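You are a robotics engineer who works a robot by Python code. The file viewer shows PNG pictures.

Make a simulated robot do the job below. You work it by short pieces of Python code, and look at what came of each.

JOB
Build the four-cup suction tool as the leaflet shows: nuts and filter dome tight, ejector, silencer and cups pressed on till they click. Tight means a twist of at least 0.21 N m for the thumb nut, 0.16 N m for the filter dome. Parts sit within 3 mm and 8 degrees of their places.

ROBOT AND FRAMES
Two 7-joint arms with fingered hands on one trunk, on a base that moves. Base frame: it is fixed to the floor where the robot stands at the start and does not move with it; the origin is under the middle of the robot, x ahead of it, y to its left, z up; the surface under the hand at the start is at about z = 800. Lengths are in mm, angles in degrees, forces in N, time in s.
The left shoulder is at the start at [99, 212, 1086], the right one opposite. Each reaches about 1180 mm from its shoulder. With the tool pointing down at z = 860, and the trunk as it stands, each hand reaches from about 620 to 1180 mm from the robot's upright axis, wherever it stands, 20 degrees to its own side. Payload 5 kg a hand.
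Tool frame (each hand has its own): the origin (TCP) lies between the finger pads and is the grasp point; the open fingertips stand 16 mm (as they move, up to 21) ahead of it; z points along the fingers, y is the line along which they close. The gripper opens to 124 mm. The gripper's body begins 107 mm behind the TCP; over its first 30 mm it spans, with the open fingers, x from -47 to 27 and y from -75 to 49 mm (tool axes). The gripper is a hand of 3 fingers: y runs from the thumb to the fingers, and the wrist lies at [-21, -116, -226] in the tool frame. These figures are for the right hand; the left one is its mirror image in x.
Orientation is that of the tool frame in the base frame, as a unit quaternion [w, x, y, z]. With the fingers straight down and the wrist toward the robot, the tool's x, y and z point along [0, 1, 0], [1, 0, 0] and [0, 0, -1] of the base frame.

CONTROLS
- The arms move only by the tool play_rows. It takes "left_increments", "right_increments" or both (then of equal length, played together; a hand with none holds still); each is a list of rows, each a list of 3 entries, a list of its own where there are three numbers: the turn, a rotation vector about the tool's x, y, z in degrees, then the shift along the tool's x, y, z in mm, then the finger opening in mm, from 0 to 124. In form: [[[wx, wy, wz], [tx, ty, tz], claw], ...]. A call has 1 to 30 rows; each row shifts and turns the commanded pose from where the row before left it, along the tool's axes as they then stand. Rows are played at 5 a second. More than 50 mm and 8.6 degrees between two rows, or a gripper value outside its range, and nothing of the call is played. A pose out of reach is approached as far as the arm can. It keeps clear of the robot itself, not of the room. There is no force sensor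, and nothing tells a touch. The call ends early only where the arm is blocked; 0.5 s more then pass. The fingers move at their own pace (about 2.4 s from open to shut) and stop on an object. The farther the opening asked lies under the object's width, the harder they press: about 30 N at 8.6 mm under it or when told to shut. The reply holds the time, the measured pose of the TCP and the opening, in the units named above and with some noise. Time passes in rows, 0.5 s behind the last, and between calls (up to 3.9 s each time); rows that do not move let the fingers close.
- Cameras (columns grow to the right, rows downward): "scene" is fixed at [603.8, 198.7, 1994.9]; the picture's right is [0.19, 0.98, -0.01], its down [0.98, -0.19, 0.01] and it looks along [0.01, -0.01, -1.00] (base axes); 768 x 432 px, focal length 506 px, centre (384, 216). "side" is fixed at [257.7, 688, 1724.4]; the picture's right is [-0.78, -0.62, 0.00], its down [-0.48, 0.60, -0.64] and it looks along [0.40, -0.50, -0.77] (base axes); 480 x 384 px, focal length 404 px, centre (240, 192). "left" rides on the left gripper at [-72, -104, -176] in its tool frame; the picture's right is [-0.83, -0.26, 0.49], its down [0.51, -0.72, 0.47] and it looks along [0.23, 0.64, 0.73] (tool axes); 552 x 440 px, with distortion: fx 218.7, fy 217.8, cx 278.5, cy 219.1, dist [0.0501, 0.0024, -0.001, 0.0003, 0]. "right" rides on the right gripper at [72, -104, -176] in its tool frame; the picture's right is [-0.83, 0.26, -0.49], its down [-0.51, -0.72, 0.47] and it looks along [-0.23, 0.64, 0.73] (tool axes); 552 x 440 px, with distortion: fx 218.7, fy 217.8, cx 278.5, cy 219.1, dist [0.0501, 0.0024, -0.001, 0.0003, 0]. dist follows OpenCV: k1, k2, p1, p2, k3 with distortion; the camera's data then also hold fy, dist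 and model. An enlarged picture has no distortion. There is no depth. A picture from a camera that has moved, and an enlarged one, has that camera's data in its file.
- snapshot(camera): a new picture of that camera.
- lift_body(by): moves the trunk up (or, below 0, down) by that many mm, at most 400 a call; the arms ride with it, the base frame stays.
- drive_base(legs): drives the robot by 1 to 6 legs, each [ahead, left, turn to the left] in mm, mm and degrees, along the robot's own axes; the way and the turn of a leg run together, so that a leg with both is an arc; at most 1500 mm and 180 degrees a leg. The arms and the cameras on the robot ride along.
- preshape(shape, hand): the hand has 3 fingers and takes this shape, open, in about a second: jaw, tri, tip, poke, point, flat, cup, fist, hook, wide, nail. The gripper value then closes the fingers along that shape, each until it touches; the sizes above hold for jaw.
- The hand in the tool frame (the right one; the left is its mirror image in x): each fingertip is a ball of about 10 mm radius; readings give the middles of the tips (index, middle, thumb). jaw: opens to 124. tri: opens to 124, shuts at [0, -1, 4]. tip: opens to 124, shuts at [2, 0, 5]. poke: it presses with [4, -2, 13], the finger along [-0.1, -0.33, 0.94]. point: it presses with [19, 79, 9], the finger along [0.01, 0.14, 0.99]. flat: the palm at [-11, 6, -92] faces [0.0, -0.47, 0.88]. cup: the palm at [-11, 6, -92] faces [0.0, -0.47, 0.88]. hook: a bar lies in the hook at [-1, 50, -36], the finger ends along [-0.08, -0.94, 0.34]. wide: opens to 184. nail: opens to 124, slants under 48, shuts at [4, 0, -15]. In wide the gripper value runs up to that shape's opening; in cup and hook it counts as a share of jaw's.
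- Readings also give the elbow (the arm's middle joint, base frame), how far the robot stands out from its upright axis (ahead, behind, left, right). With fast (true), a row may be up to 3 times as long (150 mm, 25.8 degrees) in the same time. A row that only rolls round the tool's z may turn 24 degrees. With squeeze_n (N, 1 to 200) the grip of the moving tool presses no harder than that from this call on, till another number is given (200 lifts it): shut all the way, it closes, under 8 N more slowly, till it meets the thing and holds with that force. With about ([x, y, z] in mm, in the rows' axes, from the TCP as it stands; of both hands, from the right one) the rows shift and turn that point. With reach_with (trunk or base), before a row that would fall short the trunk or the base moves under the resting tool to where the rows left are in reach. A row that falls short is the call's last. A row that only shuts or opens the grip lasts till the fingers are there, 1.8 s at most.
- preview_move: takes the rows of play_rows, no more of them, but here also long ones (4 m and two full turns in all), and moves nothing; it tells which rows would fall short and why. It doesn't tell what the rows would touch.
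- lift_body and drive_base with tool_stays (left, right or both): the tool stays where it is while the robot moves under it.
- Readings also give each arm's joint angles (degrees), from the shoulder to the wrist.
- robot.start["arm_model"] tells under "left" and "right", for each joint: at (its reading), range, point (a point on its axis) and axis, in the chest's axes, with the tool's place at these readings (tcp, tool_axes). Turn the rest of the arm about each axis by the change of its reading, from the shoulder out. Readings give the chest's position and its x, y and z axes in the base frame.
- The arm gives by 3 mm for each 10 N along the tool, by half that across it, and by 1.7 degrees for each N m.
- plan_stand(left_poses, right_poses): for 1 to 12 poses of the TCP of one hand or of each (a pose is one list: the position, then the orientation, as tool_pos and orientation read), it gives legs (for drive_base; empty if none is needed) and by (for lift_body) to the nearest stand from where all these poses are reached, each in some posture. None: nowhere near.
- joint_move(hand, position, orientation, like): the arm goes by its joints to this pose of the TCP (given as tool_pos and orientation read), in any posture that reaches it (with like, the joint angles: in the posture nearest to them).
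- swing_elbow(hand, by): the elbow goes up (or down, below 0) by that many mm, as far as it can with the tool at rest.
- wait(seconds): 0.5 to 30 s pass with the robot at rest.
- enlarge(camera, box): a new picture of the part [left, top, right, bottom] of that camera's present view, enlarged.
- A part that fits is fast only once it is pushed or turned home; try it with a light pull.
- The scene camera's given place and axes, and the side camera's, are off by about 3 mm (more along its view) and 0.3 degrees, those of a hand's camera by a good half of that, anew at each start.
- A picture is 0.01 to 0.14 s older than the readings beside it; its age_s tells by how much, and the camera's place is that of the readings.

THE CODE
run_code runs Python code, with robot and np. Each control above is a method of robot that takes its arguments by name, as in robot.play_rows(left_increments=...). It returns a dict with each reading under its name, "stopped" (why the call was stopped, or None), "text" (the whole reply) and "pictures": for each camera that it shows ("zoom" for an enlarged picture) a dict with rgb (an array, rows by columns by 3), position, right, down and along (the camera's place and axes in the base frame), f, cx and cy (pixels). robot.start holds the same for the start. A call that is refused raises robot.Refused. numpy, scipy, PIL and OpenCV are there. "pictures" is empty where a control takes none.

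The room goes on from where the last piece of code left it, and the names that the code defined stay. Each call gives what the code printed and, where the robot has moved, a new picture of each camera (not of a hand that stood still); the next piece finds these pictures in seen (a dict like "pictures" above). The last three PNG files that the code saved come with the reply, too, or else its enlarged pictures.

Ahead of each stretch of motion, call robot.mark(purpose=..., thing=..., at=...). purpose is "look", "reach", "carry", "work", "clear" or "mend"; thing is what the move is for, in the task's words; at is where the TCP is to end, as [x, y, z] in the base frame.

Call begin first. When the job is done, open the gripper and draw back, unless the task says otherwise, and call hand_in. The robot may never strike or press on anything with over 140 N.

Request:
begin()

```text
The code runs in /workdir/runs/start0.
time: 0.0
left_tool_pos: [481.6, 444.0, 1104.8]
left_orientation: [0.0, 0.707, 0.707, 0.0]
left_width: 123.6
left_shape: jaw
left_fingertips: [[-8.4, 71.2, 3.7], [16.1, 70.4, 5.7], [0.3, -72.1, 2.2]]
left_joint angles: [35.9, 80.5, 46.9, 132.0, 90.6, -101.9, 35.7]
left_elbow: [123.8, 686.0, 1031.1]
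right_tool_pos: [691.3, -64.9, 1071.3]
right_orientation: [0.0, 0.707, 0.707, 0.0]
right_width: 123.7
right_shape: jaw
right_fingertips: [[8.6, 71.6, 4.3], [-15.6, 72.2, 4.9], [0.0, -71.5, 1.4]]
right_joint angles: [116.7, 32.0, -49.6, 118.1, 58.8, -115.2, 64.9]
right_elbow: [520.4, -440.8, 1039.2]
trunk travel left (down, up): [-275.0, 288.0]
robot x, y, heading: [-0.7, 1.1, -0.2]
stands out: [786.0, 297.0, 774.0, 534.0]
chest position: [82.3, 1.2, 1097.7]
chest axes: [[0.8074, 0.0, -0.59], [0.0, 1.0, 0.0], [0.59, 0.0, 0.8074]]
at 0 s; pictures: scene, right, left, side
```

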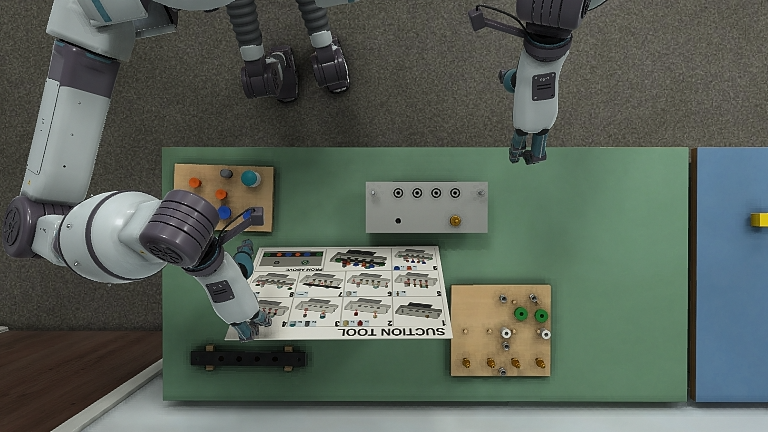

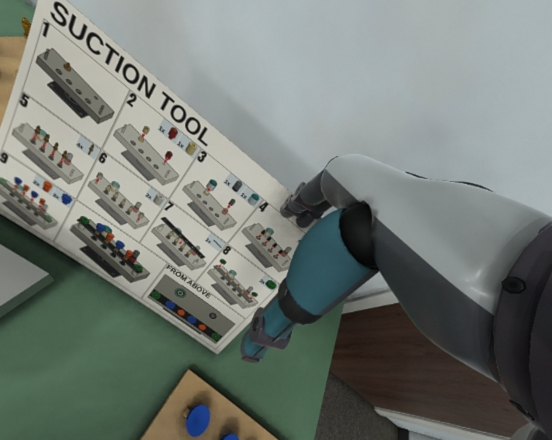

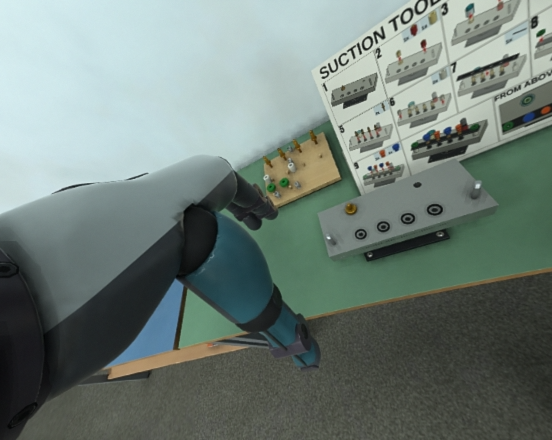

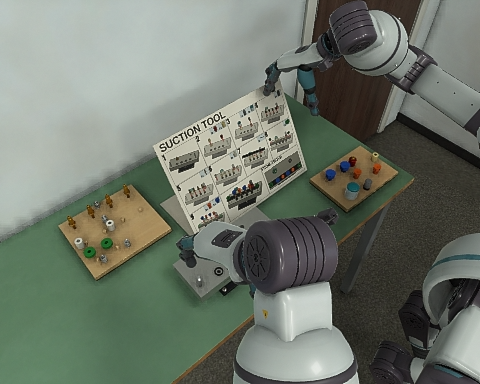

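```python
from PIL import Image
import cv2, json
def save(p,name,scale=1):
    im=Image.fromarray(np.asarray(p['rgb']).astype(np.uint8))
    if scale!=1: im=im.resize((int(im.width*scale),int(im.height*scale)),Image.LANCZOS)
    im.save(name)
print(robot.start.keys())
print(robot.start['arm_model'])
r=robot.enlarge(camera='side',box=[145,75,315,245]); print(r['text']); save(r['pictures']['zoom'],'a.png')
r=robot.enlarge(camera='right',box=[0,0,180,180]); save(r['pictures']['zoom'],'b.png')
r=robot.enlarge(camera='right',box=[130,130,310,360]); save(r['pictures']['zoom'],'c.png')
```

```text
dict_keys(['stopped', 'text', 'time', 'left_tool_pos', 'left_orientation', 'left_width', 'left_shape', 'left_fingertips', 'left_joint angles', 'left_elbow', 'right_tool_pos', 'right_orientation', 'right_width', 'right_shape', 'right_fingertips', 'right_joint angles', 'right_elbow', 'trunk travel left (down, up)', 'robot x, y, heading', 'stands out', 'chest position', 'chest axes', 'pictures', 'arm_model'])
{'left': {'at': [35.93, 80.53, 46.87, 132.01, 90.57, -101.89, 35.7], 'range': [[-66.0, 170.0], [-23.0, 147.0], [-147.0, 147.0], [2.0, 144.0], [-164.0, 164.0], [-115.0, 115.0], [-172.0, 172.0]], 'point': [[20.0, 127.9, 0.0], [20.0, 211.7, 0.0], [33.9, 353.3, -19.1], [70.9, 687.9, -28.4], [81.3, 636.4, 107.6], [91.2, 465.0, 353.9], [143.8, 465.0, 338.0]], 'axis': [[0.0, -1.0, 0.0], [0.8098, 0.0, 0.5867], [-0.0965, -0.9864, 0.1332], [0.9866, -0.1125, -0.1179], [-0.0329, 0.5709, -0.8203], [-0.1694, -0.8121, -0.5584], [-0.9571, 0.0003, 0.2898]], 'slides': [False, False, False, False, False, False, False], 'tcp': [317.7, 443.6, 240.2], 'tool_axes': [[0.0003, 1.0, -0.0001], [0.8074, -0.0002, 0.59], [0.59, -0.0003, -0.8074]]}, 'right': {'at': [116.71, 32.03, -49.61, 118.12, 58.77, -115.17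, 64.88], 'range': [[-66.0, 170.0], [-23.0, 147.0], [-147.0, 147.0], [2.0, 144.0], [-164.0, 164.0], [-115.0, 115.0], [-172.0, 172.0]], 'point': [[20.0, -128.0, 0.0], [20.0, -211.7, 0.0], [128.7, -287.9, 54.7], [384.8, -442.3, 209.6], [368.2, -332.4, 304.0], [279.4, -86.3, 451.4], [332.1, -86.3, 435.5]], 'axis': [[0.0, -1.0, 0.0], [0.4495, 0.0, -0.8933], [0.7573, -0.5304, 0.3811], [-0.6494, -0.5493, 0.5258], [-0.2955, 0.8194, 0.4911], [0.2625, -0.4246, 0.8665], [0.9571, 0.0, -0.2899]], 'slides': [False, False, False, False, False, False, False], 'tcp': [505.9, -64.9, 337.6], 'tool_axes': [[0.0001, 1.0, 0.0001], [0.8075, -0.0001, 0.5899], [0.5899, 0.0001, -0.8075]]}}
2.26 times; it has an f, cx and cy of its own
at 0 s; pictures: a.png, b.png, c.png
```

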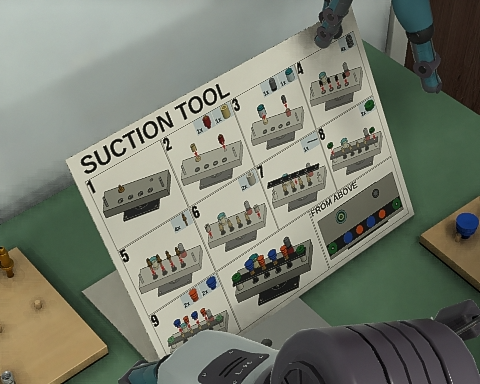

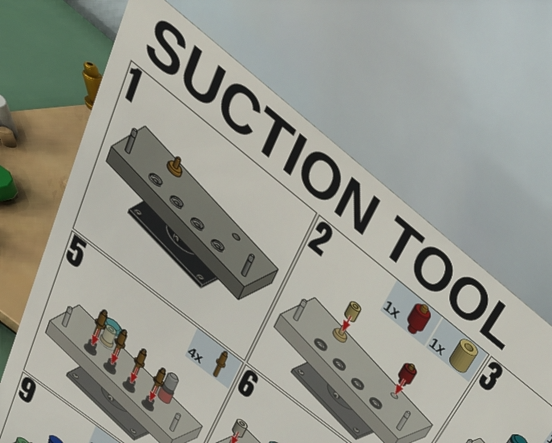

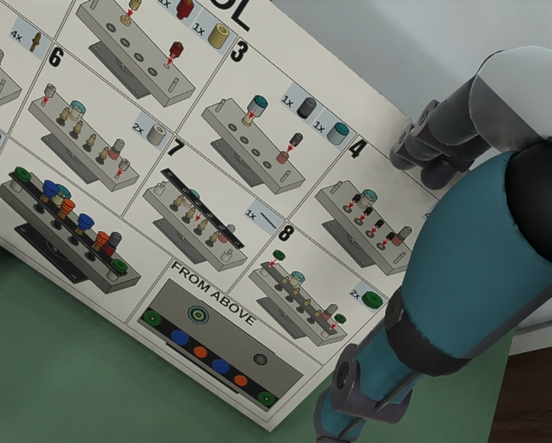

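```python
def zoom(cam,box,name=None,scale=1):
    r=robot.enlarge(camera=cam,box=box); p=r['pictures']['zoom']
    if name: save(p,name,scale)
    return p
def tile(ps,name,cols=2,scale=1):
    ims=[Image.fromarray(np.asarray(p['rgb'] if isinstance(p,dict) else p).astype(np.uint8)) for p in ps]
    w=max(i.width for i in ims);h=max(i.height for i in ims)
    rows=(len(ims)+cols-1)//cols
    out=Image.new('RGB',(w*cols,h*rows))
    for k,i in enumerate(ims): out.paste(i,((k%cols)*w,(k//cols)*h))
    if scale!=1: out=out.resize((int(out.width*scale),int(out.height*scale)),Image.LANCZOS)
    out.save(name)
def zc(cam,cx,cy,w):
    H={'scene':432/768,'side':384/480,'left':440/552,'right':440/552}[cam]
    return zoom(cam,[int(cx-w/2),int(cy-w*H/2),int(cx+w/2),int(cy+w*H/2)])
tile([zc('right',75,85,100),zc('right',152,145,100),zc('right',215,195,92),zc('right',265,238,92)],'a.png')
tile([zc('right',55,150,100),zc('right',120,197,92),zc('right',185,240,92),zc('right',238,280,92)],'b.png')
tile([zc('right',48,195,92),zc('right',110,245,100),zc('right',192,305,110),zc('left',385,168,92)],'c.png')
```

```text
at 0 s; pictures: a.png, b.png, c.png
```

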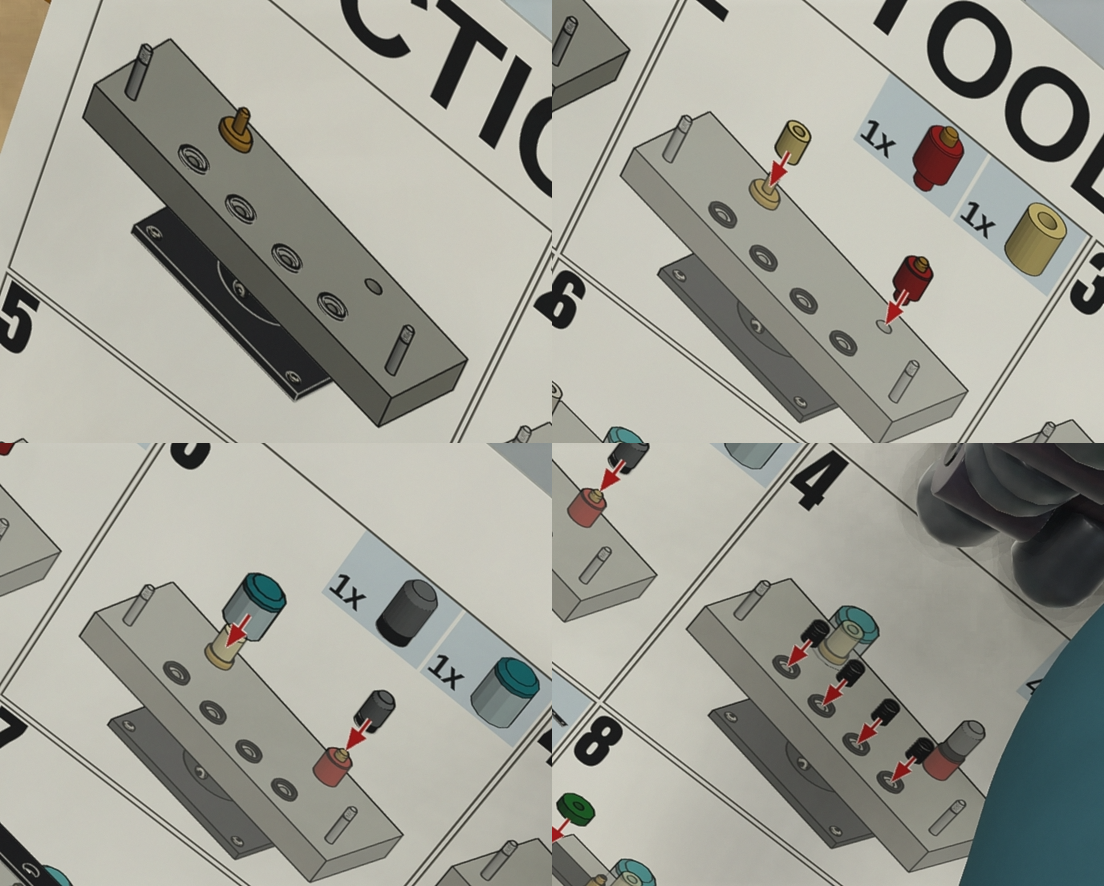

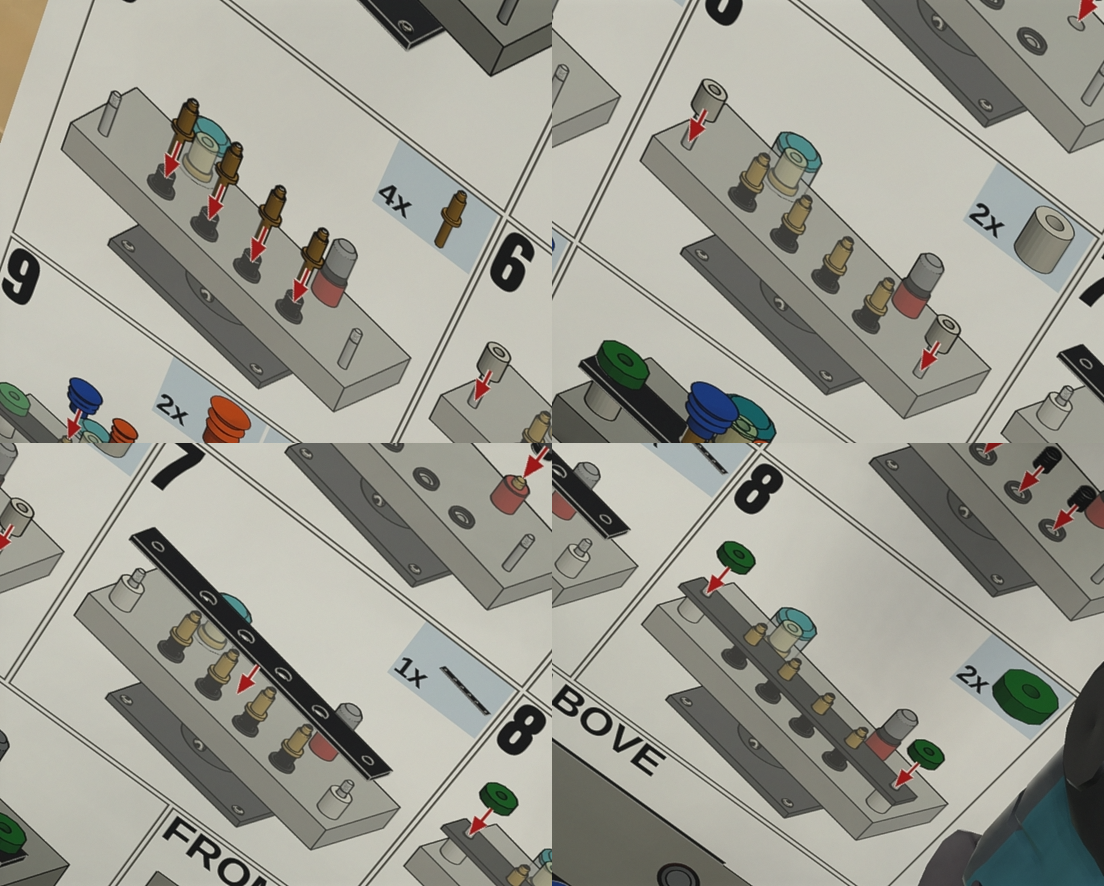

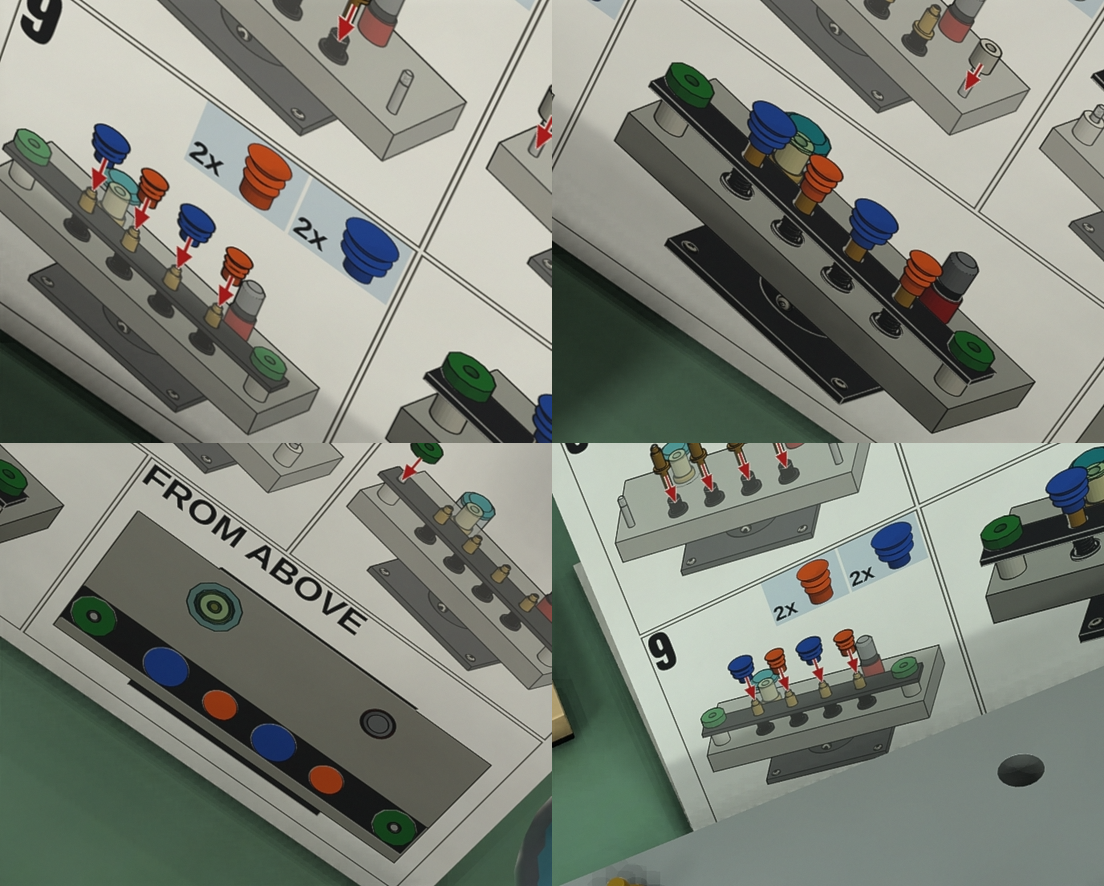

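```python
Z={}
Z['sL']=zoom('scene',[420,275,600,385]); Z['sR']=zoom('scene',[160,155,310,240]); Z['sB']=zoom('scene',[352,165,502,250]); Z['sbar']=zoom('scene',[180,320,320,398])
tile([Z['sL'],Z['sR'],Z['sB'],Z['sbar']],'a.png')
Z['dL']=zoom('side',[55,180,180,280]); Z['dR']=zoom('side',[305,135,405,215]); Z['dB']=zoom('side',[170,210,290,306])
tile([Z['dL'],Z['dR'],Z['dB'],zoom('side',[60,185,140,249])],'b.png',scale=1.5)
Z['lB']=zoom('left',[315,150,505,280]); Z['lL']=zoom('left',[250,120,350,210]); Z['rR']=zoom('right',[140,360,280,440])
tile([Z['lB'],Z['lL'],Z['rR'],zoom('left',[315,185,405,265])],'c.png',scale=1.3)
for k,p in Z.items(): print(k,p['rgb'].shape,{a:p[a] for a in p if a!='rgb'})
```

```text
sL (432, 768, 3) {'position': array([ 603.8,  198.7, 1994.9]), 'right': array([ 0.1855,  0.9826, -0.0076]), 'down': array([ 0.9826, -0.1854,  0.0086]), 'along': array([ 0.007 , -0.0091, -0.9999]), 'f': 1988.1, 'cx': -110.8, 'cy': -231.7, 'age_s': 0.096}
sR (432, 768, 3) {'position': array([ 603.8,  198.7, 1994.9]), 'right': array([ 0.1855,  0.9826, -0.0076]), 'down': array([ 0.9826, -0.1854,  0.0086]), 'along': array([ 0.007 , -0.0091, -0.9999]), 'f': 2572.9, 'cx': 1141.3, 'cy': 310.0, 'age_s': 0.096}
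sB (432, 768, 3) {'position': array([ 603.8,  198.7, 1994.9]), 'right': array([ 0.1855,  0.9826, -0.0076]), 'down': array([ 0.9826, -0.1854,  0.0086]), 'along': array([ 0.007 , -0.0091, -0.9999]), 'f': 2572.9, 'cx': 165.5, 'cy': 259.2, 'age_s': 0.096}
sbar (432, 768, 3) {'position': array([ 603.8,  198.7, 1994.9]), 'right': array([ 0.1855,  0.9826, -0.0076]), 'down': array([ 0.9826, -0.1854,  0.0086]), 'along': array([ 0.007 , -0.0091, -0.9999]), 'f': 2777.1, 'cx': 1119.1, 'cy': -568.5, 'age_s': 0.096}
dL (384, 480, 3) {'position': array([ 257.7,  688. , 1724.4]), 'right': array([-0.7824, -0.6228,  0.    ]), 'down': array([-0.4771,  0.5993, -0.6428]), 'along': array([ 0.4003, -0.5029, -0.7661]), 'f': 1550.4, 'cx': 710.4, 'cy': 46.1, 'age_s': 0.056}
dR (384, 480, 3) {'position': array([ 257.7,  688. , 1724.4]), 'right': array([-0.7824, -0.6228,  0.    ]), 'down': array([-0.4771,  0.5993, -0.6428]), 'along': array([ 0.4003, -0.5029, -0.7661]), 'f': 1937.9, 'cx': -312.0, 'cy': 273.6, 'age_s': 0.056}
dB (384, 480, 3) {'position': array([ 257.7,  688. , 1724.4]), 'right': array([-0.7824, -0.6228,  0.    ]), 'down': array([-0.4771,  0.5993, -0.6428]), 'along': array([ 0.4003, -0.5029, -0.7661]), 'f': 1615.0, 'cx': 280.0, 'cy': -72.0, 'age_s': 0.056}
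lB (443, 552, 3) {'position': array([ 376.1,  370.6, 1281.4]), 'right': array([-0.2628, -0.8306, -0.4909]), 'down': array([-0.7222,  0.5067, -0.4707]), 'along': array([ 0.6398,  0.2308, -0.7331]), 'f': 674.0, 'cx': -111.7, 'cy': 233.7, 'age_s': 0.039}
lL (443, 552, 3) {'position': array([ 376.1,  370.6, 1281.4]), 'right': array([-0.2628, -0.8306, -0.4909]), 'down': array([-0.7222,  0.5067, -0.4707]), 'along': array([ 0.6398,  0.2308, -0.7331]), 'f': 1085.1, 'cx': 170.2, 'cy': 487.6, 'age_s': 0.039}
rR (443, 552, 3) {'position': array([ 584.6,    7.3, 1247.6]), 'right': array([ 0.2618, -0.8308,  0.4911]), 'down': array([-0.721 , -0.5066, -0.4727]), 'along': array([ 0.6416, -0.2304, -0.7317]), 'f': 894.4, 'cx': 545.9, 'cy': -428.8, 'age_s': 0.03}
at 0 s; pictures: a.png, b.png, c.png
```

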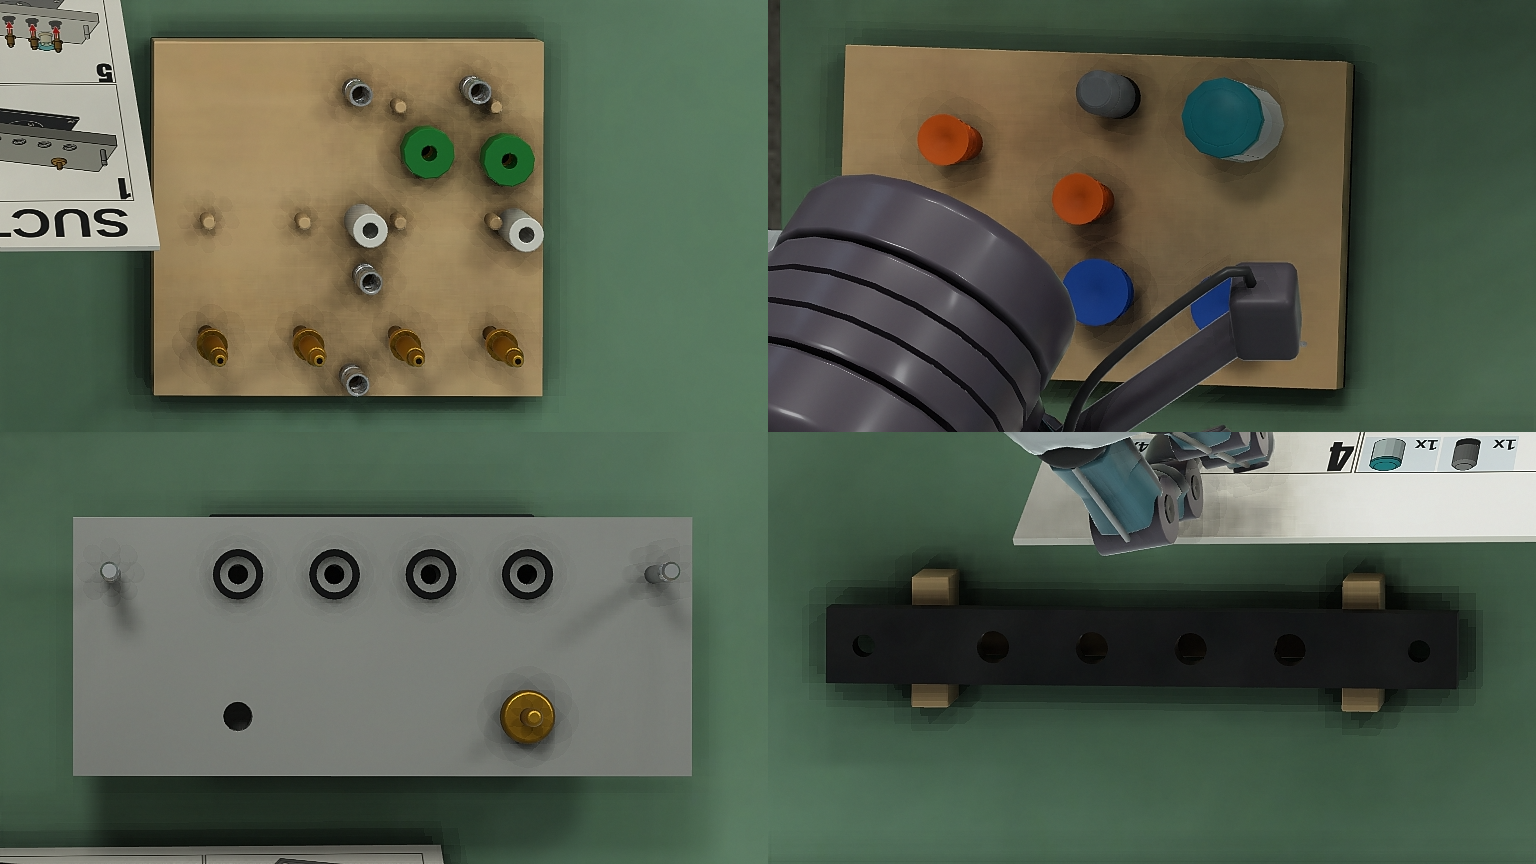

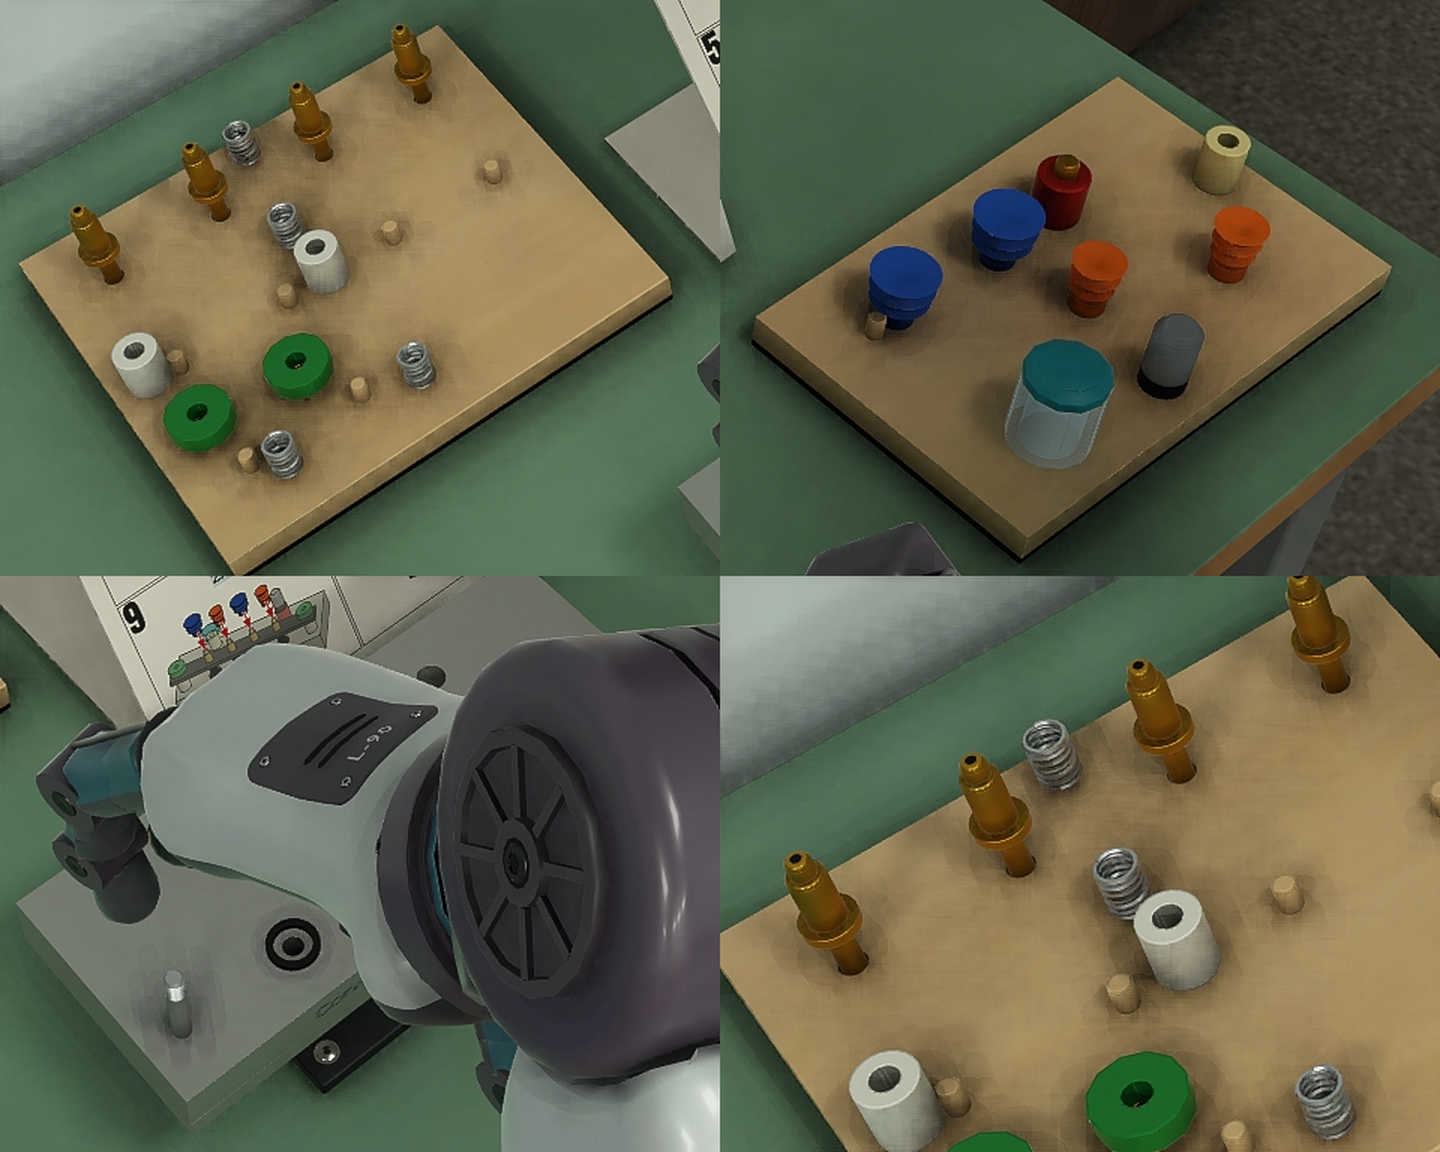

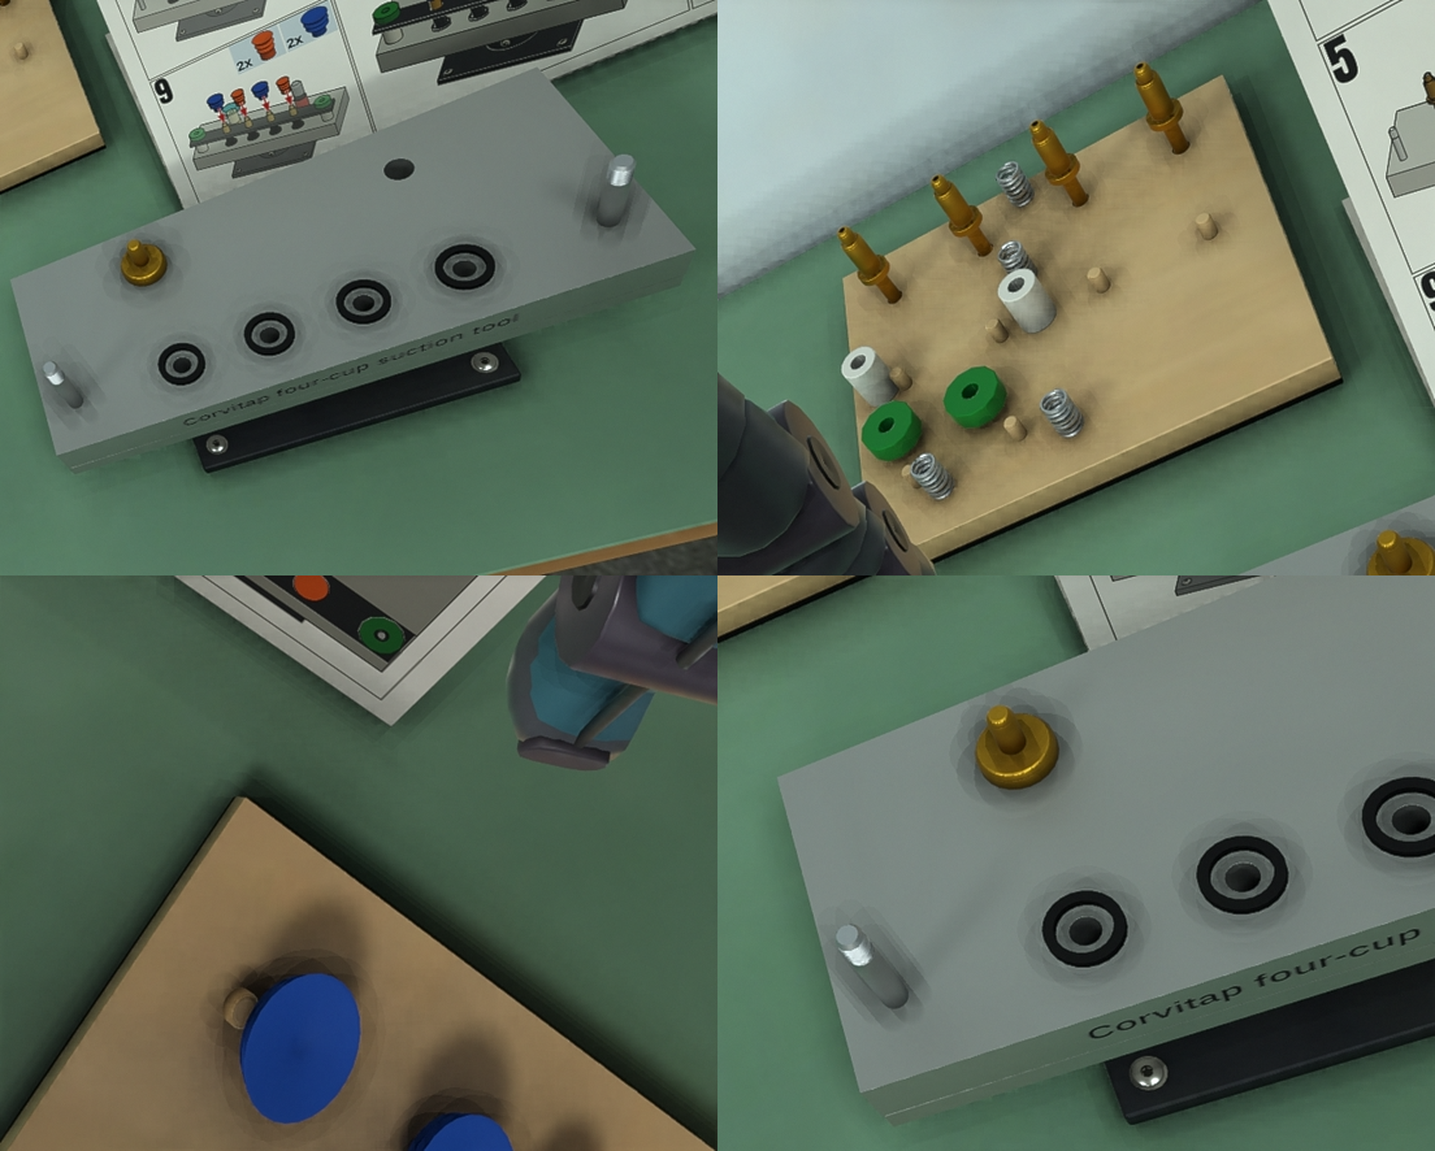

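```python
from scipy.spatial.transform import Rotation as Rot
from scipy.optimize import least_squares
from scipy import ndimage as ndi
np.set_printoptions(precision=2,suppress=True,linewidth=160)
def camR(p):
    M=np.array([p['right'],p['down'],p['along']],float)
    U,_,Vt=np.linalg.svd(M); return U@Vt
def proj(p,X):
    X=np.asarray(X,float); c=(X-np.array(p['position']))@camR(p).T
    return np.stack([p['f']*c[...,0]/c[...,2]+p['cx'],p['f']*c[...,1]/c[...,2]+p['cy']],-1)
def ray(p,uv):
    d=np.array([(uv[0]-p['cx'])/p['f'],(uv[1]-p['cy'])/p['f'],1.0])@camR(p)
    return np.array(p['position'],float),d/np.linalg.norm(d)
def onz(p,uv,z):
    o,d=ray(p,uv); return o+d*(z-o[2])/d[2]
def tri(*obs):
    A=np.zeros((3,3));b=np.zeros(3);rs=[]
    for p,uv in obs:
        o,d=ray(p,uv);M=np.eye(3)-np.outer(d,d);A+=M;b+=M@o;rs.append((o,M))
    X=np.linalg.solve(A,b)
    return X,np.array([np.linalg.norm(M@(X-o)) for o,M in rs])
S=lambda u,v,s:(u/s,v/s)
pts={'c_fl':((692,343.5),(10,281)),'c_nl':((692,85),(56,456)),'c_nr':((73,85),(695,249)),'c_fr':((73,343.5),(540,68)),
'h1':((527,142),(181,363)),'h2':((431,142),(269,333)),'h3':((334,142),(363,301)),'h4':((238,142),(464,266)),'ej':((237.5,284.5),(399,169)),
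'studL':((671,139),(51,367)),'studR':((109,139),(623,162)),'post':((534,285),(132,245))}
for k,(a,b) in pts.items(): print(k,*tri((Z['sB'],a),(Z['lB'],S(*b,1.3))))
print('left board')
L={'b_nr':((154,41),(671,281),(1333-718,359)),'b_fr':((154,395),(438,27),(1224-718,75)),'b_fl':((542,395),(20,265),(843-718,279)),
'stem1':((517,361),(79,209),(843-718,230)),'stem2':((418,361),(190,146),(937-718,179)),'stem3':((319,361),(296,86),(1036-718,124)),'stem4':((220,361),(400,28),(1141-718,66)),
'spc1':((527,234),(135,351),(858-718,361)),'spc2':((370,230),(316,247),(1016-718,285)),'nut1':((509,161),(197,412),(886-718,425)),'nut2':((429,153),(296,360),(970-718,391)),
'spr1':((479,92),(277,441),(924-718,464)),'spr2':((361,94),(413,352),(1055-718,400)),'spr3':((371,282),(282,213),(1012-718,251)),'spr4':((358,383),(236,131),(1009-718,171))}
for k,(a,b,c) in L.items(): print(k,*tri((Z['sL'],a),(Z['dL'],S(*b,1.5)),(Z['lL'],S(*c,1.3))))
print('right board')
R_={'b1':((846,45),(1391,268)),'b2':((1347,63),(1024,541)),'b3':((1337,388),(757,318)),'or1':((943,140),(1242,226)),'or2':((1078,199),(1099,260)),'bl1':((1095,292),(1008,211)),'dome':((1223,118),(1068,370)),'sil':((1098,95),(1180,325))}
for k,(a,b) in R_.items(): print(k,*tri((Z['sR'],(a[0]-768,a[1])),(Z['dR'],S(b[0]-720,b[1],1.5))))
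P0=robot.start['pictures']
for k,a,b in [('lf_tl',(452,339),(153,145)),('lf_br',(259,247),(307,168))]:
    print(k,*tri((P0['scene'],a),(P0['side'],b)))
print({k:v for k,v in P0['left'].items() if k!='rgb'})
```

```text
c_fl [690.67 407.52 866.48] [0.72 0.72]
c_nl [579.45 428.52 866.16] [0.58 0.58]
c_nr [528.55 162.12 870.01] [1.12 1.12]
c_fr [639.36 140.46 868.43] [1.75 1.75]
h1 [590.41 352.23 870.21] [0.86 0.86]
h2 [582.44 310.86 870.63] [1.1 1.1]
h3 [574.52 269.4  870.72] [1.02 1.02]
h4 [566.62 228.18 871.52] [1.12 1.12]
ej [627.8  216.44 868.91] [1.14 1.14]
studL [600.97 406.31 909.04] [1.18 1.18]
studR [556.36 173.96 910.68] [1.25 1.25]
post [651.49 341.16 891.79] [0.6 0.6]
left board
b_nr [798.83 311.18 815.82] [1.74 1.73 0.3 ]
b_fr [1006.01  272.06  815.57] [1.85 1.24 0.75]
b_fl [1047.51  498.27  816.53] [1.68 1.88 0.33]
stem1 [1005.8   474.09  870.26] [1.67 1.68 0.32]
stem2 [995.9  419.27 869.74] [1.57 1.47 0.38]
stem3 [985.93 364.37 869.55] [1.39 1.11 0.3 ]
stem4 [975.39 309.14 869.69] [1.65 1.36 0.31]
spc1 [944.22 499.86 842.66] [1.82 1.73 0.12]
spc2 [925.62 411.59 841.98] [1.46 1.49 0.29]
nut1 [903.52 500.59 832.28] [1.39 1.47 0.5 ]
nut2 [890.3  455.39 832.54] [1.46 1.42 0.43]
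spr1 [859.72 489.11 837.41] [1.5  1.16 0.63]
spr2 [848.03 421.17 837.82] [1.83 1.25 0.85]
spr3 [957.34 406.89 836.38] [1.92 1.1  0.89]
spr4 [1013.91  388.66  836.8 ] [1.79 0.95 0.87]
right board
b1 [ 402.24 -268.11  819.47] [0.31 0.31]
b2 [453.04 -44.24 816.85] [0.01 0.01]
b3 [597.83 -76.63 819.03] [0.86 0.86]
or1 [ 456.6  -222.5   847.12] [0.49 0.49]
or2 [ 493.83 -167.88  847.4 ] [0.42 0.42]
bl1 [ 536.25 -167.59  849.22] [0.34 0.34]
dome [471.78 -93.84 861.12] [0.63 0.63]
sil [ 450.18 -148.51  854.67] [1.17 1.17]
lf_tl [ 854.78  270.31 1064.9 ] [1.34 1.34]
lf_br [ 629.38 -111.37  818.31] [0.42 0.42]
{'position': array([ 376.1,  370.6, 1281.4]), 'right': array([-0.26, -0.83, -0.49]), 'down': array([-0.72,  0.51, -0.47]), 'along': array([ 0.64,  0.23, -0.73]), 'f': 218.7, 'cx': 278.5, 'cy': 219.1, 'fy': 217.8, 'dist': array([ 0.05,  0.  , -0.  ,  0.  ,  0.  ]), 'model': 'radial', 'age_s': 0.039}
at 0 s; pictures: none, as the robot has not moved
```

```python
AM=robot.start['arm_model']
ST=dict(robot.start)
def q2R(q): return Rot.from_quat([q[1],q[2],q[3],q[0]]).as_matrix()
def R2q(R):
    q=Rot.from_matrix(R).as_quat(); return [float(q[3]),float(q[0]),float(q[1]),float(q[2])]
def rod(a,t):
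    K=np.array([[0,-a[2],a[1]],[a[2],0,-a[0]],[-a[1],a[0],0]]); return np.eye(3)+np.sin(t)*K+(1-np.cos(t))*K@K
for h in AM:
    m=AM[h]; m['A']=np.array(m['axis'])/np.linalg.norm(m['axis'],axis=1)[:,None]; m['P']=np.array(m['point']); m['rg']=np.array(m['range'])
def fk(h,q,chest=None,full=False):
    m=AM[h]
    if chest is None: chest=(np.array(ST['chest position']),np.array(ST['chest axes']).T)
    R=chest[1].copy(); t=chest[0].copy(); pts=[];axs=[]
    for i in range(7):
        pts.append(R@m['P'][i]+t); axs.append(R@m['A'][i])
        Ri=rod(m['A'][i],np.radians(q[i]-m['at'][i])); t=t+R@(m['P'][i]-Ri@m['P'][i]); R=R@Ri
    p=R@np.array(m['tcp'])+t; Rt=R@np.array(m['tool_axes']).T
    return (p,Rt,np.array(pts),np.array(axs)) if full else (p,Rt)
def ik(h,p,R,q0,chest=None,it=80,center=0.0):
    m=AM[h]; q=np.array(q0,float); lo=m['rg'][:,0]+1; hi=m['rg'][:,1]-1; q=np.clip(q,lo,hi)
    for _ in range(it):
        pp,Rt,pts,axs=fk(h,q,chest,True)
        e=np.r_[p-pp,200*Rot.from_matrix(R@Rt.T).as_rotvec()]
        if np.linalg.norm(e)<0.2: break
        J=np.r_[np.cross(axs,pp-pts).T,200*axs.T]
        n=np.linalg.norm(e)
        if n>60: e=e*60/n
        act=np.ones(7,bool)
        for k in range(3):
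            Ja=J*act; dq=np.degrees(Ja.T@np.linalg.solve(Ja@Ja.T+100*np.eye(6),e))
            bad=((q+dq<lo)&(q<=lo+1e-6))|((q+dq>hi)&(q>=hi-1e-6))
            if not bad.any(): break
            act&=~bad
        q=np.clip(q+dq,lo,hi)
    pp,Rt=fk(h,q,chest); e=np.r_[p-pp,200*Rot.from_matrix(R@Rt.T).as_rotvec()]
    return q,np.linalg.norm(e)
R0=np.array([[0,1,0],[1,0,0],[0,0,-1.]]).T
def Rz(d): return Rot.from_euler('z',d,degrees=True).as_matrix()
def Rdown(yaw): return Rz(yaw)@R0
for h in ('left','right'): print(fk(h,ST[h+'_joint angles'],full=True)[:3])
def yawrange(h,p,chest=None):
    out=[]
    y0=-60 if h=='left' else 60
    res={}
    qs,e=ik(h,np.array(p,float),Rdown(y0),ST[h+'_joint angles'],chest,it=200)
    for sg in (1,-1):
        q=qs.copy()
        for k in range(0,19):
            y=y0+sg*10*k; q,e=ik(h,np.array(p,float),Rdown(y),q,chest); res[y]=e<1
    return ''.join('#' if res[y] else '.' for y in sorted(res)),[y for y in sorted(res) if res[y]][:1],[y for y in sorted(res) if res[y]][-1:]
for h,n,p in [('right','ej',(545,-215,835)),('right','filt',(480,-270,835)),('right','dome',(472,-94,850)),('right','sil',(450,-148,845)),('right','ejhole',(628,216,890)),('right','post',(651,341,890)),('right','h1',(590,352,940)),('right','studR',(556,174,910)),('right','studL',(601,406,910)),('right','bar',(881,-189,830)),
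  ('left','stem1',(1006,474,855)),('left','stem4',(975,309,855)),('left','spr2',(848,421,830)),('left','h1',(590,352,890)),('left','h4',(566,228,890)),('left','studR',(556,174,910)),('left','studL',(601,406,910)),('left','post',(651,341,890)),('left','dome',(472,-94,850))]:
    print(h,n,*yawrange(h,p))
```

```text
(array([ 480.43,  444.82, 1104.05]), array([[ 0.,  1., -0.],
       [ 1., -0., -0.],
       [-0., -0., -1.]]), array([[  98.45,  129.1 , 1085.9 ],
       [  98.45,  212.9 , 1085.9 ],
       [  98.39,  354.49, 1062.2 ],
       [ 122.75,  689.07, 1032.69],
       [ 211.4 ,  637.66, 1136.39],
       [ 364.75,  466.42, 1329.52],
       [ 397.82,  466.38, 1285.63]]))
(array([ 689.85,  -63.52, 1071.7 ]), array([[ 0.,  1., -0.],
       [ 1., -0.,  0.],
       [ 0., -0., -1.]]), array([[  98.45, -126.8 , 1085.9 ],
       [  98.45, -210.5 , 1085.9 ],
       [ 218.52, -286.64, 1065.9 ],
       [ 516.76, -440.88, 1039.81],
       [ 559.05, -331.  , 1125.85],
       [ 574.32,  -84.95, 1297.32],
       [ 607.45,  -84.94, 1253.36]]))
right ej ....####.......###################### [-80] [240]
right filt .................#################### [50] [240]
right dome ......#.............################# [-60] [240]
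right sil .....................################ [90] [240]
right ejhole ..################################### [-100] [240]
right post ......#########################...... [-60] [180]
right h1 ......###########################.... [-60] [200]
right studR ....################################# [-80] [240]
right studL ..........###################........ [-20] [160]
right bar ################################..... [-120] [190]
left stem1 ....................############..... [-40] [70]
left stem4 .................#############....... [-70] [50]
left spr2 ..........########################### [-140] [120]
left h1 ..################################### [-220] [120]
left h4 ########################....######... [-240] [90]
left studR ######################......#####.... [-240] [80]
left studL ...################################## [-210] [120]
left post ..################################### [-220] [120]
left dome .............######.................. [-110] [-60]
at 0 s; pictures: none, as the robot has not moved
```

```python
import time
t=time.time()
for i in range(5):
    r=robot.snapshot(camera='left'); p=r['pictures']['left']; print(p['position'].tolist(),p['along'].tolist(),p['age_s'],[k for k in r])
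print(r['text'],time.time()-t)
for i in range(3):
    r=robot.enlarge(camera='left',box=[300,150,392,223]); p=r['pictures']['zoom']; print(p['position'].tolist(),p['along'].tolist(),p['f'],p['cx'],p['cy'],r['text'])
print(time.time()-t)
print([m for m in dir(robot) if not m.startswith('_')])
def pose(p,yaw): return [float(x) for x in p]+R2q(Rdown(yaw))
print(robot.plan_stand(right_poses=[pose((545,-215,835),0),pose((450,-148,845),0),pose((628,216,890),0),pose((590,352,940),0)])['text'])
```

```text
[376.1, 370.6, 1281.4] [0.6398, 0.2308, -0.7331] 0.039 ['stopped', 'text', 'taken', 'pictures']
[376.1, 370.6, 1281.4] [0.6398, 0.2308, -0.7331] 0.039 ['stopped', 'text', 'taken', 'pictures']
[376.1, 370.6, 1281.4] [0.6398, 0.2308, -0.7331] 0.039 ['stopped', 'text', 'taken', 'pictures']
[376.1, 370.6, 1281.4] [0.6398, 0.2308, -0.7331] 0.039 ['stopped', 'text', 'taken', 'pictures']
[376.1, 370.6, 1281.4] [0.6398, 0.2308, -0.7331] 0.039 ['stopped', 'text', 'taken', 'pictures']
taken 2.8122730255126953
[376.1, 370.6, 1281.4] [0.6398, 0.2308, -0.7331] 1328.9 -129.2 418.9 6.08 times; it has an f, cx and cy of its own
[376.1, 370.6, 1281.4] [0.6398, 0.2308, -0.7331] 1328.9 -129.2 418.9 6.08 times; it has an f, cx and cy of its own
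[376.1, 370.6, 1281.4] [0.6398, 0.2308, -0.7331] 1328.9 -129.2 418.9 6.08 times; it has an f, cx and cy of its own
3.9380717277526855
['Refused', 'start']
legs: [[-150.0, 75.0, 0.0]]
by: 0.0
at 0 s; pictures: scene, side, 034_zoom.png, 035_zoom.png, 036_zoom.png
```

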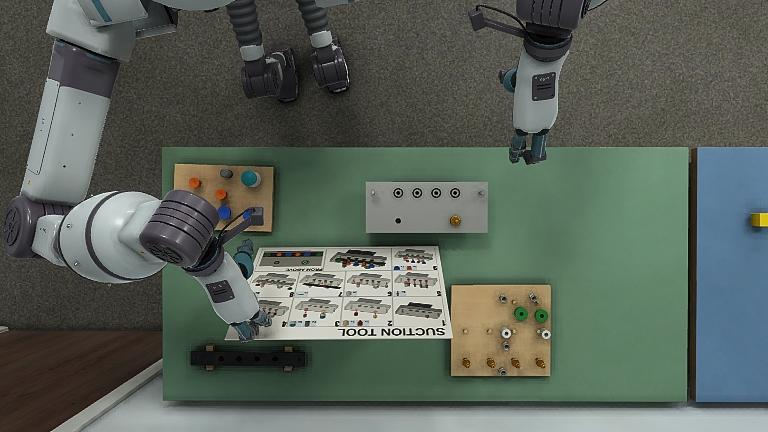

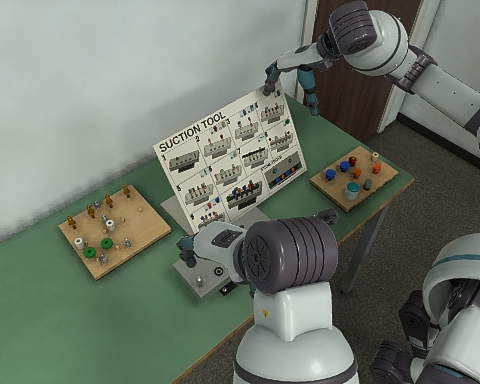

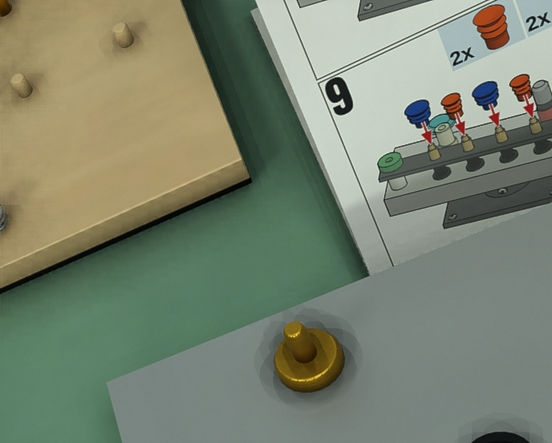

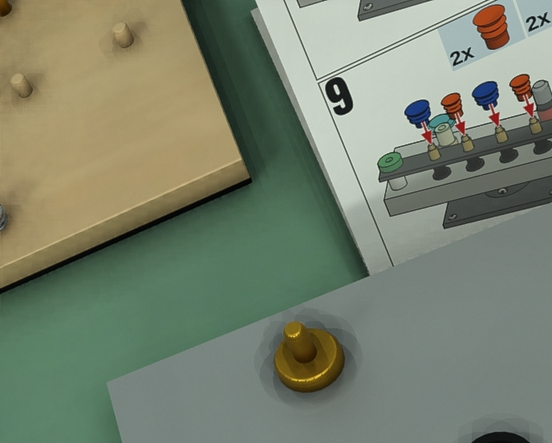

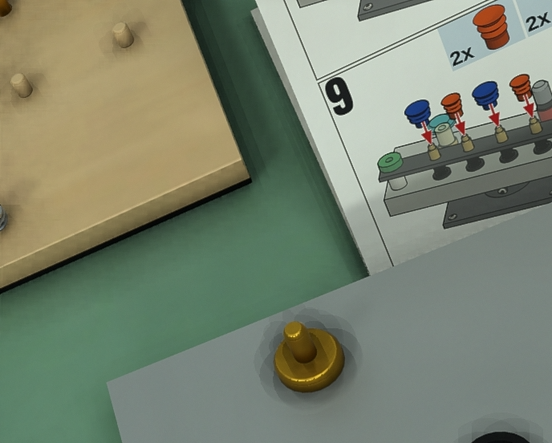

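```python
TH=-10.85
ev=Rz(TH)@np.array([1.,0,0]); eu=Rz(TH)@np.array([0,1.,0])
def T(v,u,z): return v*ev+u*eu+np.array([0,0,z])
def toT(X): return np.asarray(X)@Rz(TH)
def chest_at(x,y,hd):
    return (Rz(hd)@np.array([82.3,0,1097.7])+np.array([x,y,0]),Rz(hd)@np.array([[0.8074,0.0,-0.59],[0.0,1.0,0.0],[0.59,0.0,0.8074]]).T)
seeds=[[116.7,32,-49.6,118,58.8,-110,64.9],[100,70,-10,100,90,-90,40],[70,80,20,110,90,-100,35],[120,50,-40,70,70,-90,40],[130,30,-60,90,60,-90,0],[90,90,-10,90,80,-70,-20],[110,60,-20,100,90,-80,110]]
def best(h,p,R,chest):
    m=AM[h]; b=None
    for s in seeds:
        q,e=ik(h,np.array(p,float),R,s,chest,it=60)
        if e<1:
            mg=np.minimum(q-m['rg'][:,0],m['rg'][:,1]-q).min()
            if b is None or mg>b[0]: b=(mg,q,fk(h,q,chest,True)[2][3])
    return b
jobs=[('right','ej',(545,-215,835)),('right','sil',(450,-148,845)),('right','dome',(472,-94,850)),('right','ejhole',(628,216,890)),('right','post',(651,341,890)),('right','h1',(590,352,950)),('right','studR',(556,174,915)),
('left','stem1',(1006,474,855)),('left','stem4',(975,309,855)),('left','h1',(590,352,890)),('left','h4',(566,228,890)),('left','studR',(556,174,915)),('left','studL',(601,406,915))]
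for st in [(-130,110,0),(-100,170,-11),(-140,200,-11)]:
    ch=chest_at(*st); print(st)
    for h,n,p in jobs:
        o=[]
        for y in (-100,-70,-40,-11,20,50,80,110):
            b=best(h,p,Rdown(y),ch); o.append('%3d'%b[0] if b else '  .')
        print('  %5s %7s'%(h,n),' '.join(o))
```

```text
(-130, 110, 0)
  right      ej   5   2   9  16  21  30  38  20
  right     sil   .   6   1   1   5  13  21  27
  right    dome   1   1   2   4   7  14  22  27
  right  ejhole   2   3   3  11  27  37  37  26
  right    post   1   4   6  15  30  33  30  24
  right      h1   1   3   5   9  24  33  31  26
  right   studR   2   5   2   5  21  29  35  26
   left   stem1   .   .   .   .   .   .   .   .
   left   stem4   .   .   .  33  37  16   .   .
   left      h1  23  38  29  23  14   1   3   5
   left      h4  27  32  24  19   5   1   4   4
   left   studR  27  31  23  19   1   2   5   3
   left   studL  18  34  33  26  17   1   3   4
(-100, 170, -11)
  right      ej   5   1  12  20  25  34  32  14
  right     sil   3   2   1   4   9  17  26  21
  right    dome   1   3   1   6   9  17  26  22
  right  ejhole   3   4   4  14  29  37  36  25
  right    post   .   4   7  17  25  27  24  18
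  right      h1   .   4   6  11  25  27  24  20
  right   studR   1   4   3   7  23  29  34  24
   left   stem1   .   .  19  44  43  31   .   .
   left   stem4   .  14  47  46  35  22  14   .
   left      h1  31  27  18  12  10   2  11   .
   left      h4  31  22  14  10   1   2   3   .
   left   studR  30  21  14  11   1   2   3   .
   left   studL  27  31  22  15  13   1  14   4
(-140, 200, -11)
  right      ej   3   1  15  27  33  42  29  11
  right     sil   4   2   6  10  15  24  33  18
  right    dome   7   2   2  12  16  24  33  19
  right  ejhole   3   4   4  17  32  38  35  23
  right    post   .   5   8  19  27  27  24  17
  right      h1   1   3   5  13  27  29  26  20
  right   studR   4   3   2  11  26  34  33  22
   left   stem1   .   .   .  27  35  18   .   .
   left   stem4   .   .  30  46  39  28   .   .
   left      h1  29  32  23  18   8   1   5   1
   left      h4  32  28  20  16   1   2   6   .
   left   studR  31  28  20  15   1   2   5   1
   left   studL  25  36  26  20  12   1   9   5
at 0 s; pictures: none, as the robot has not moved
```

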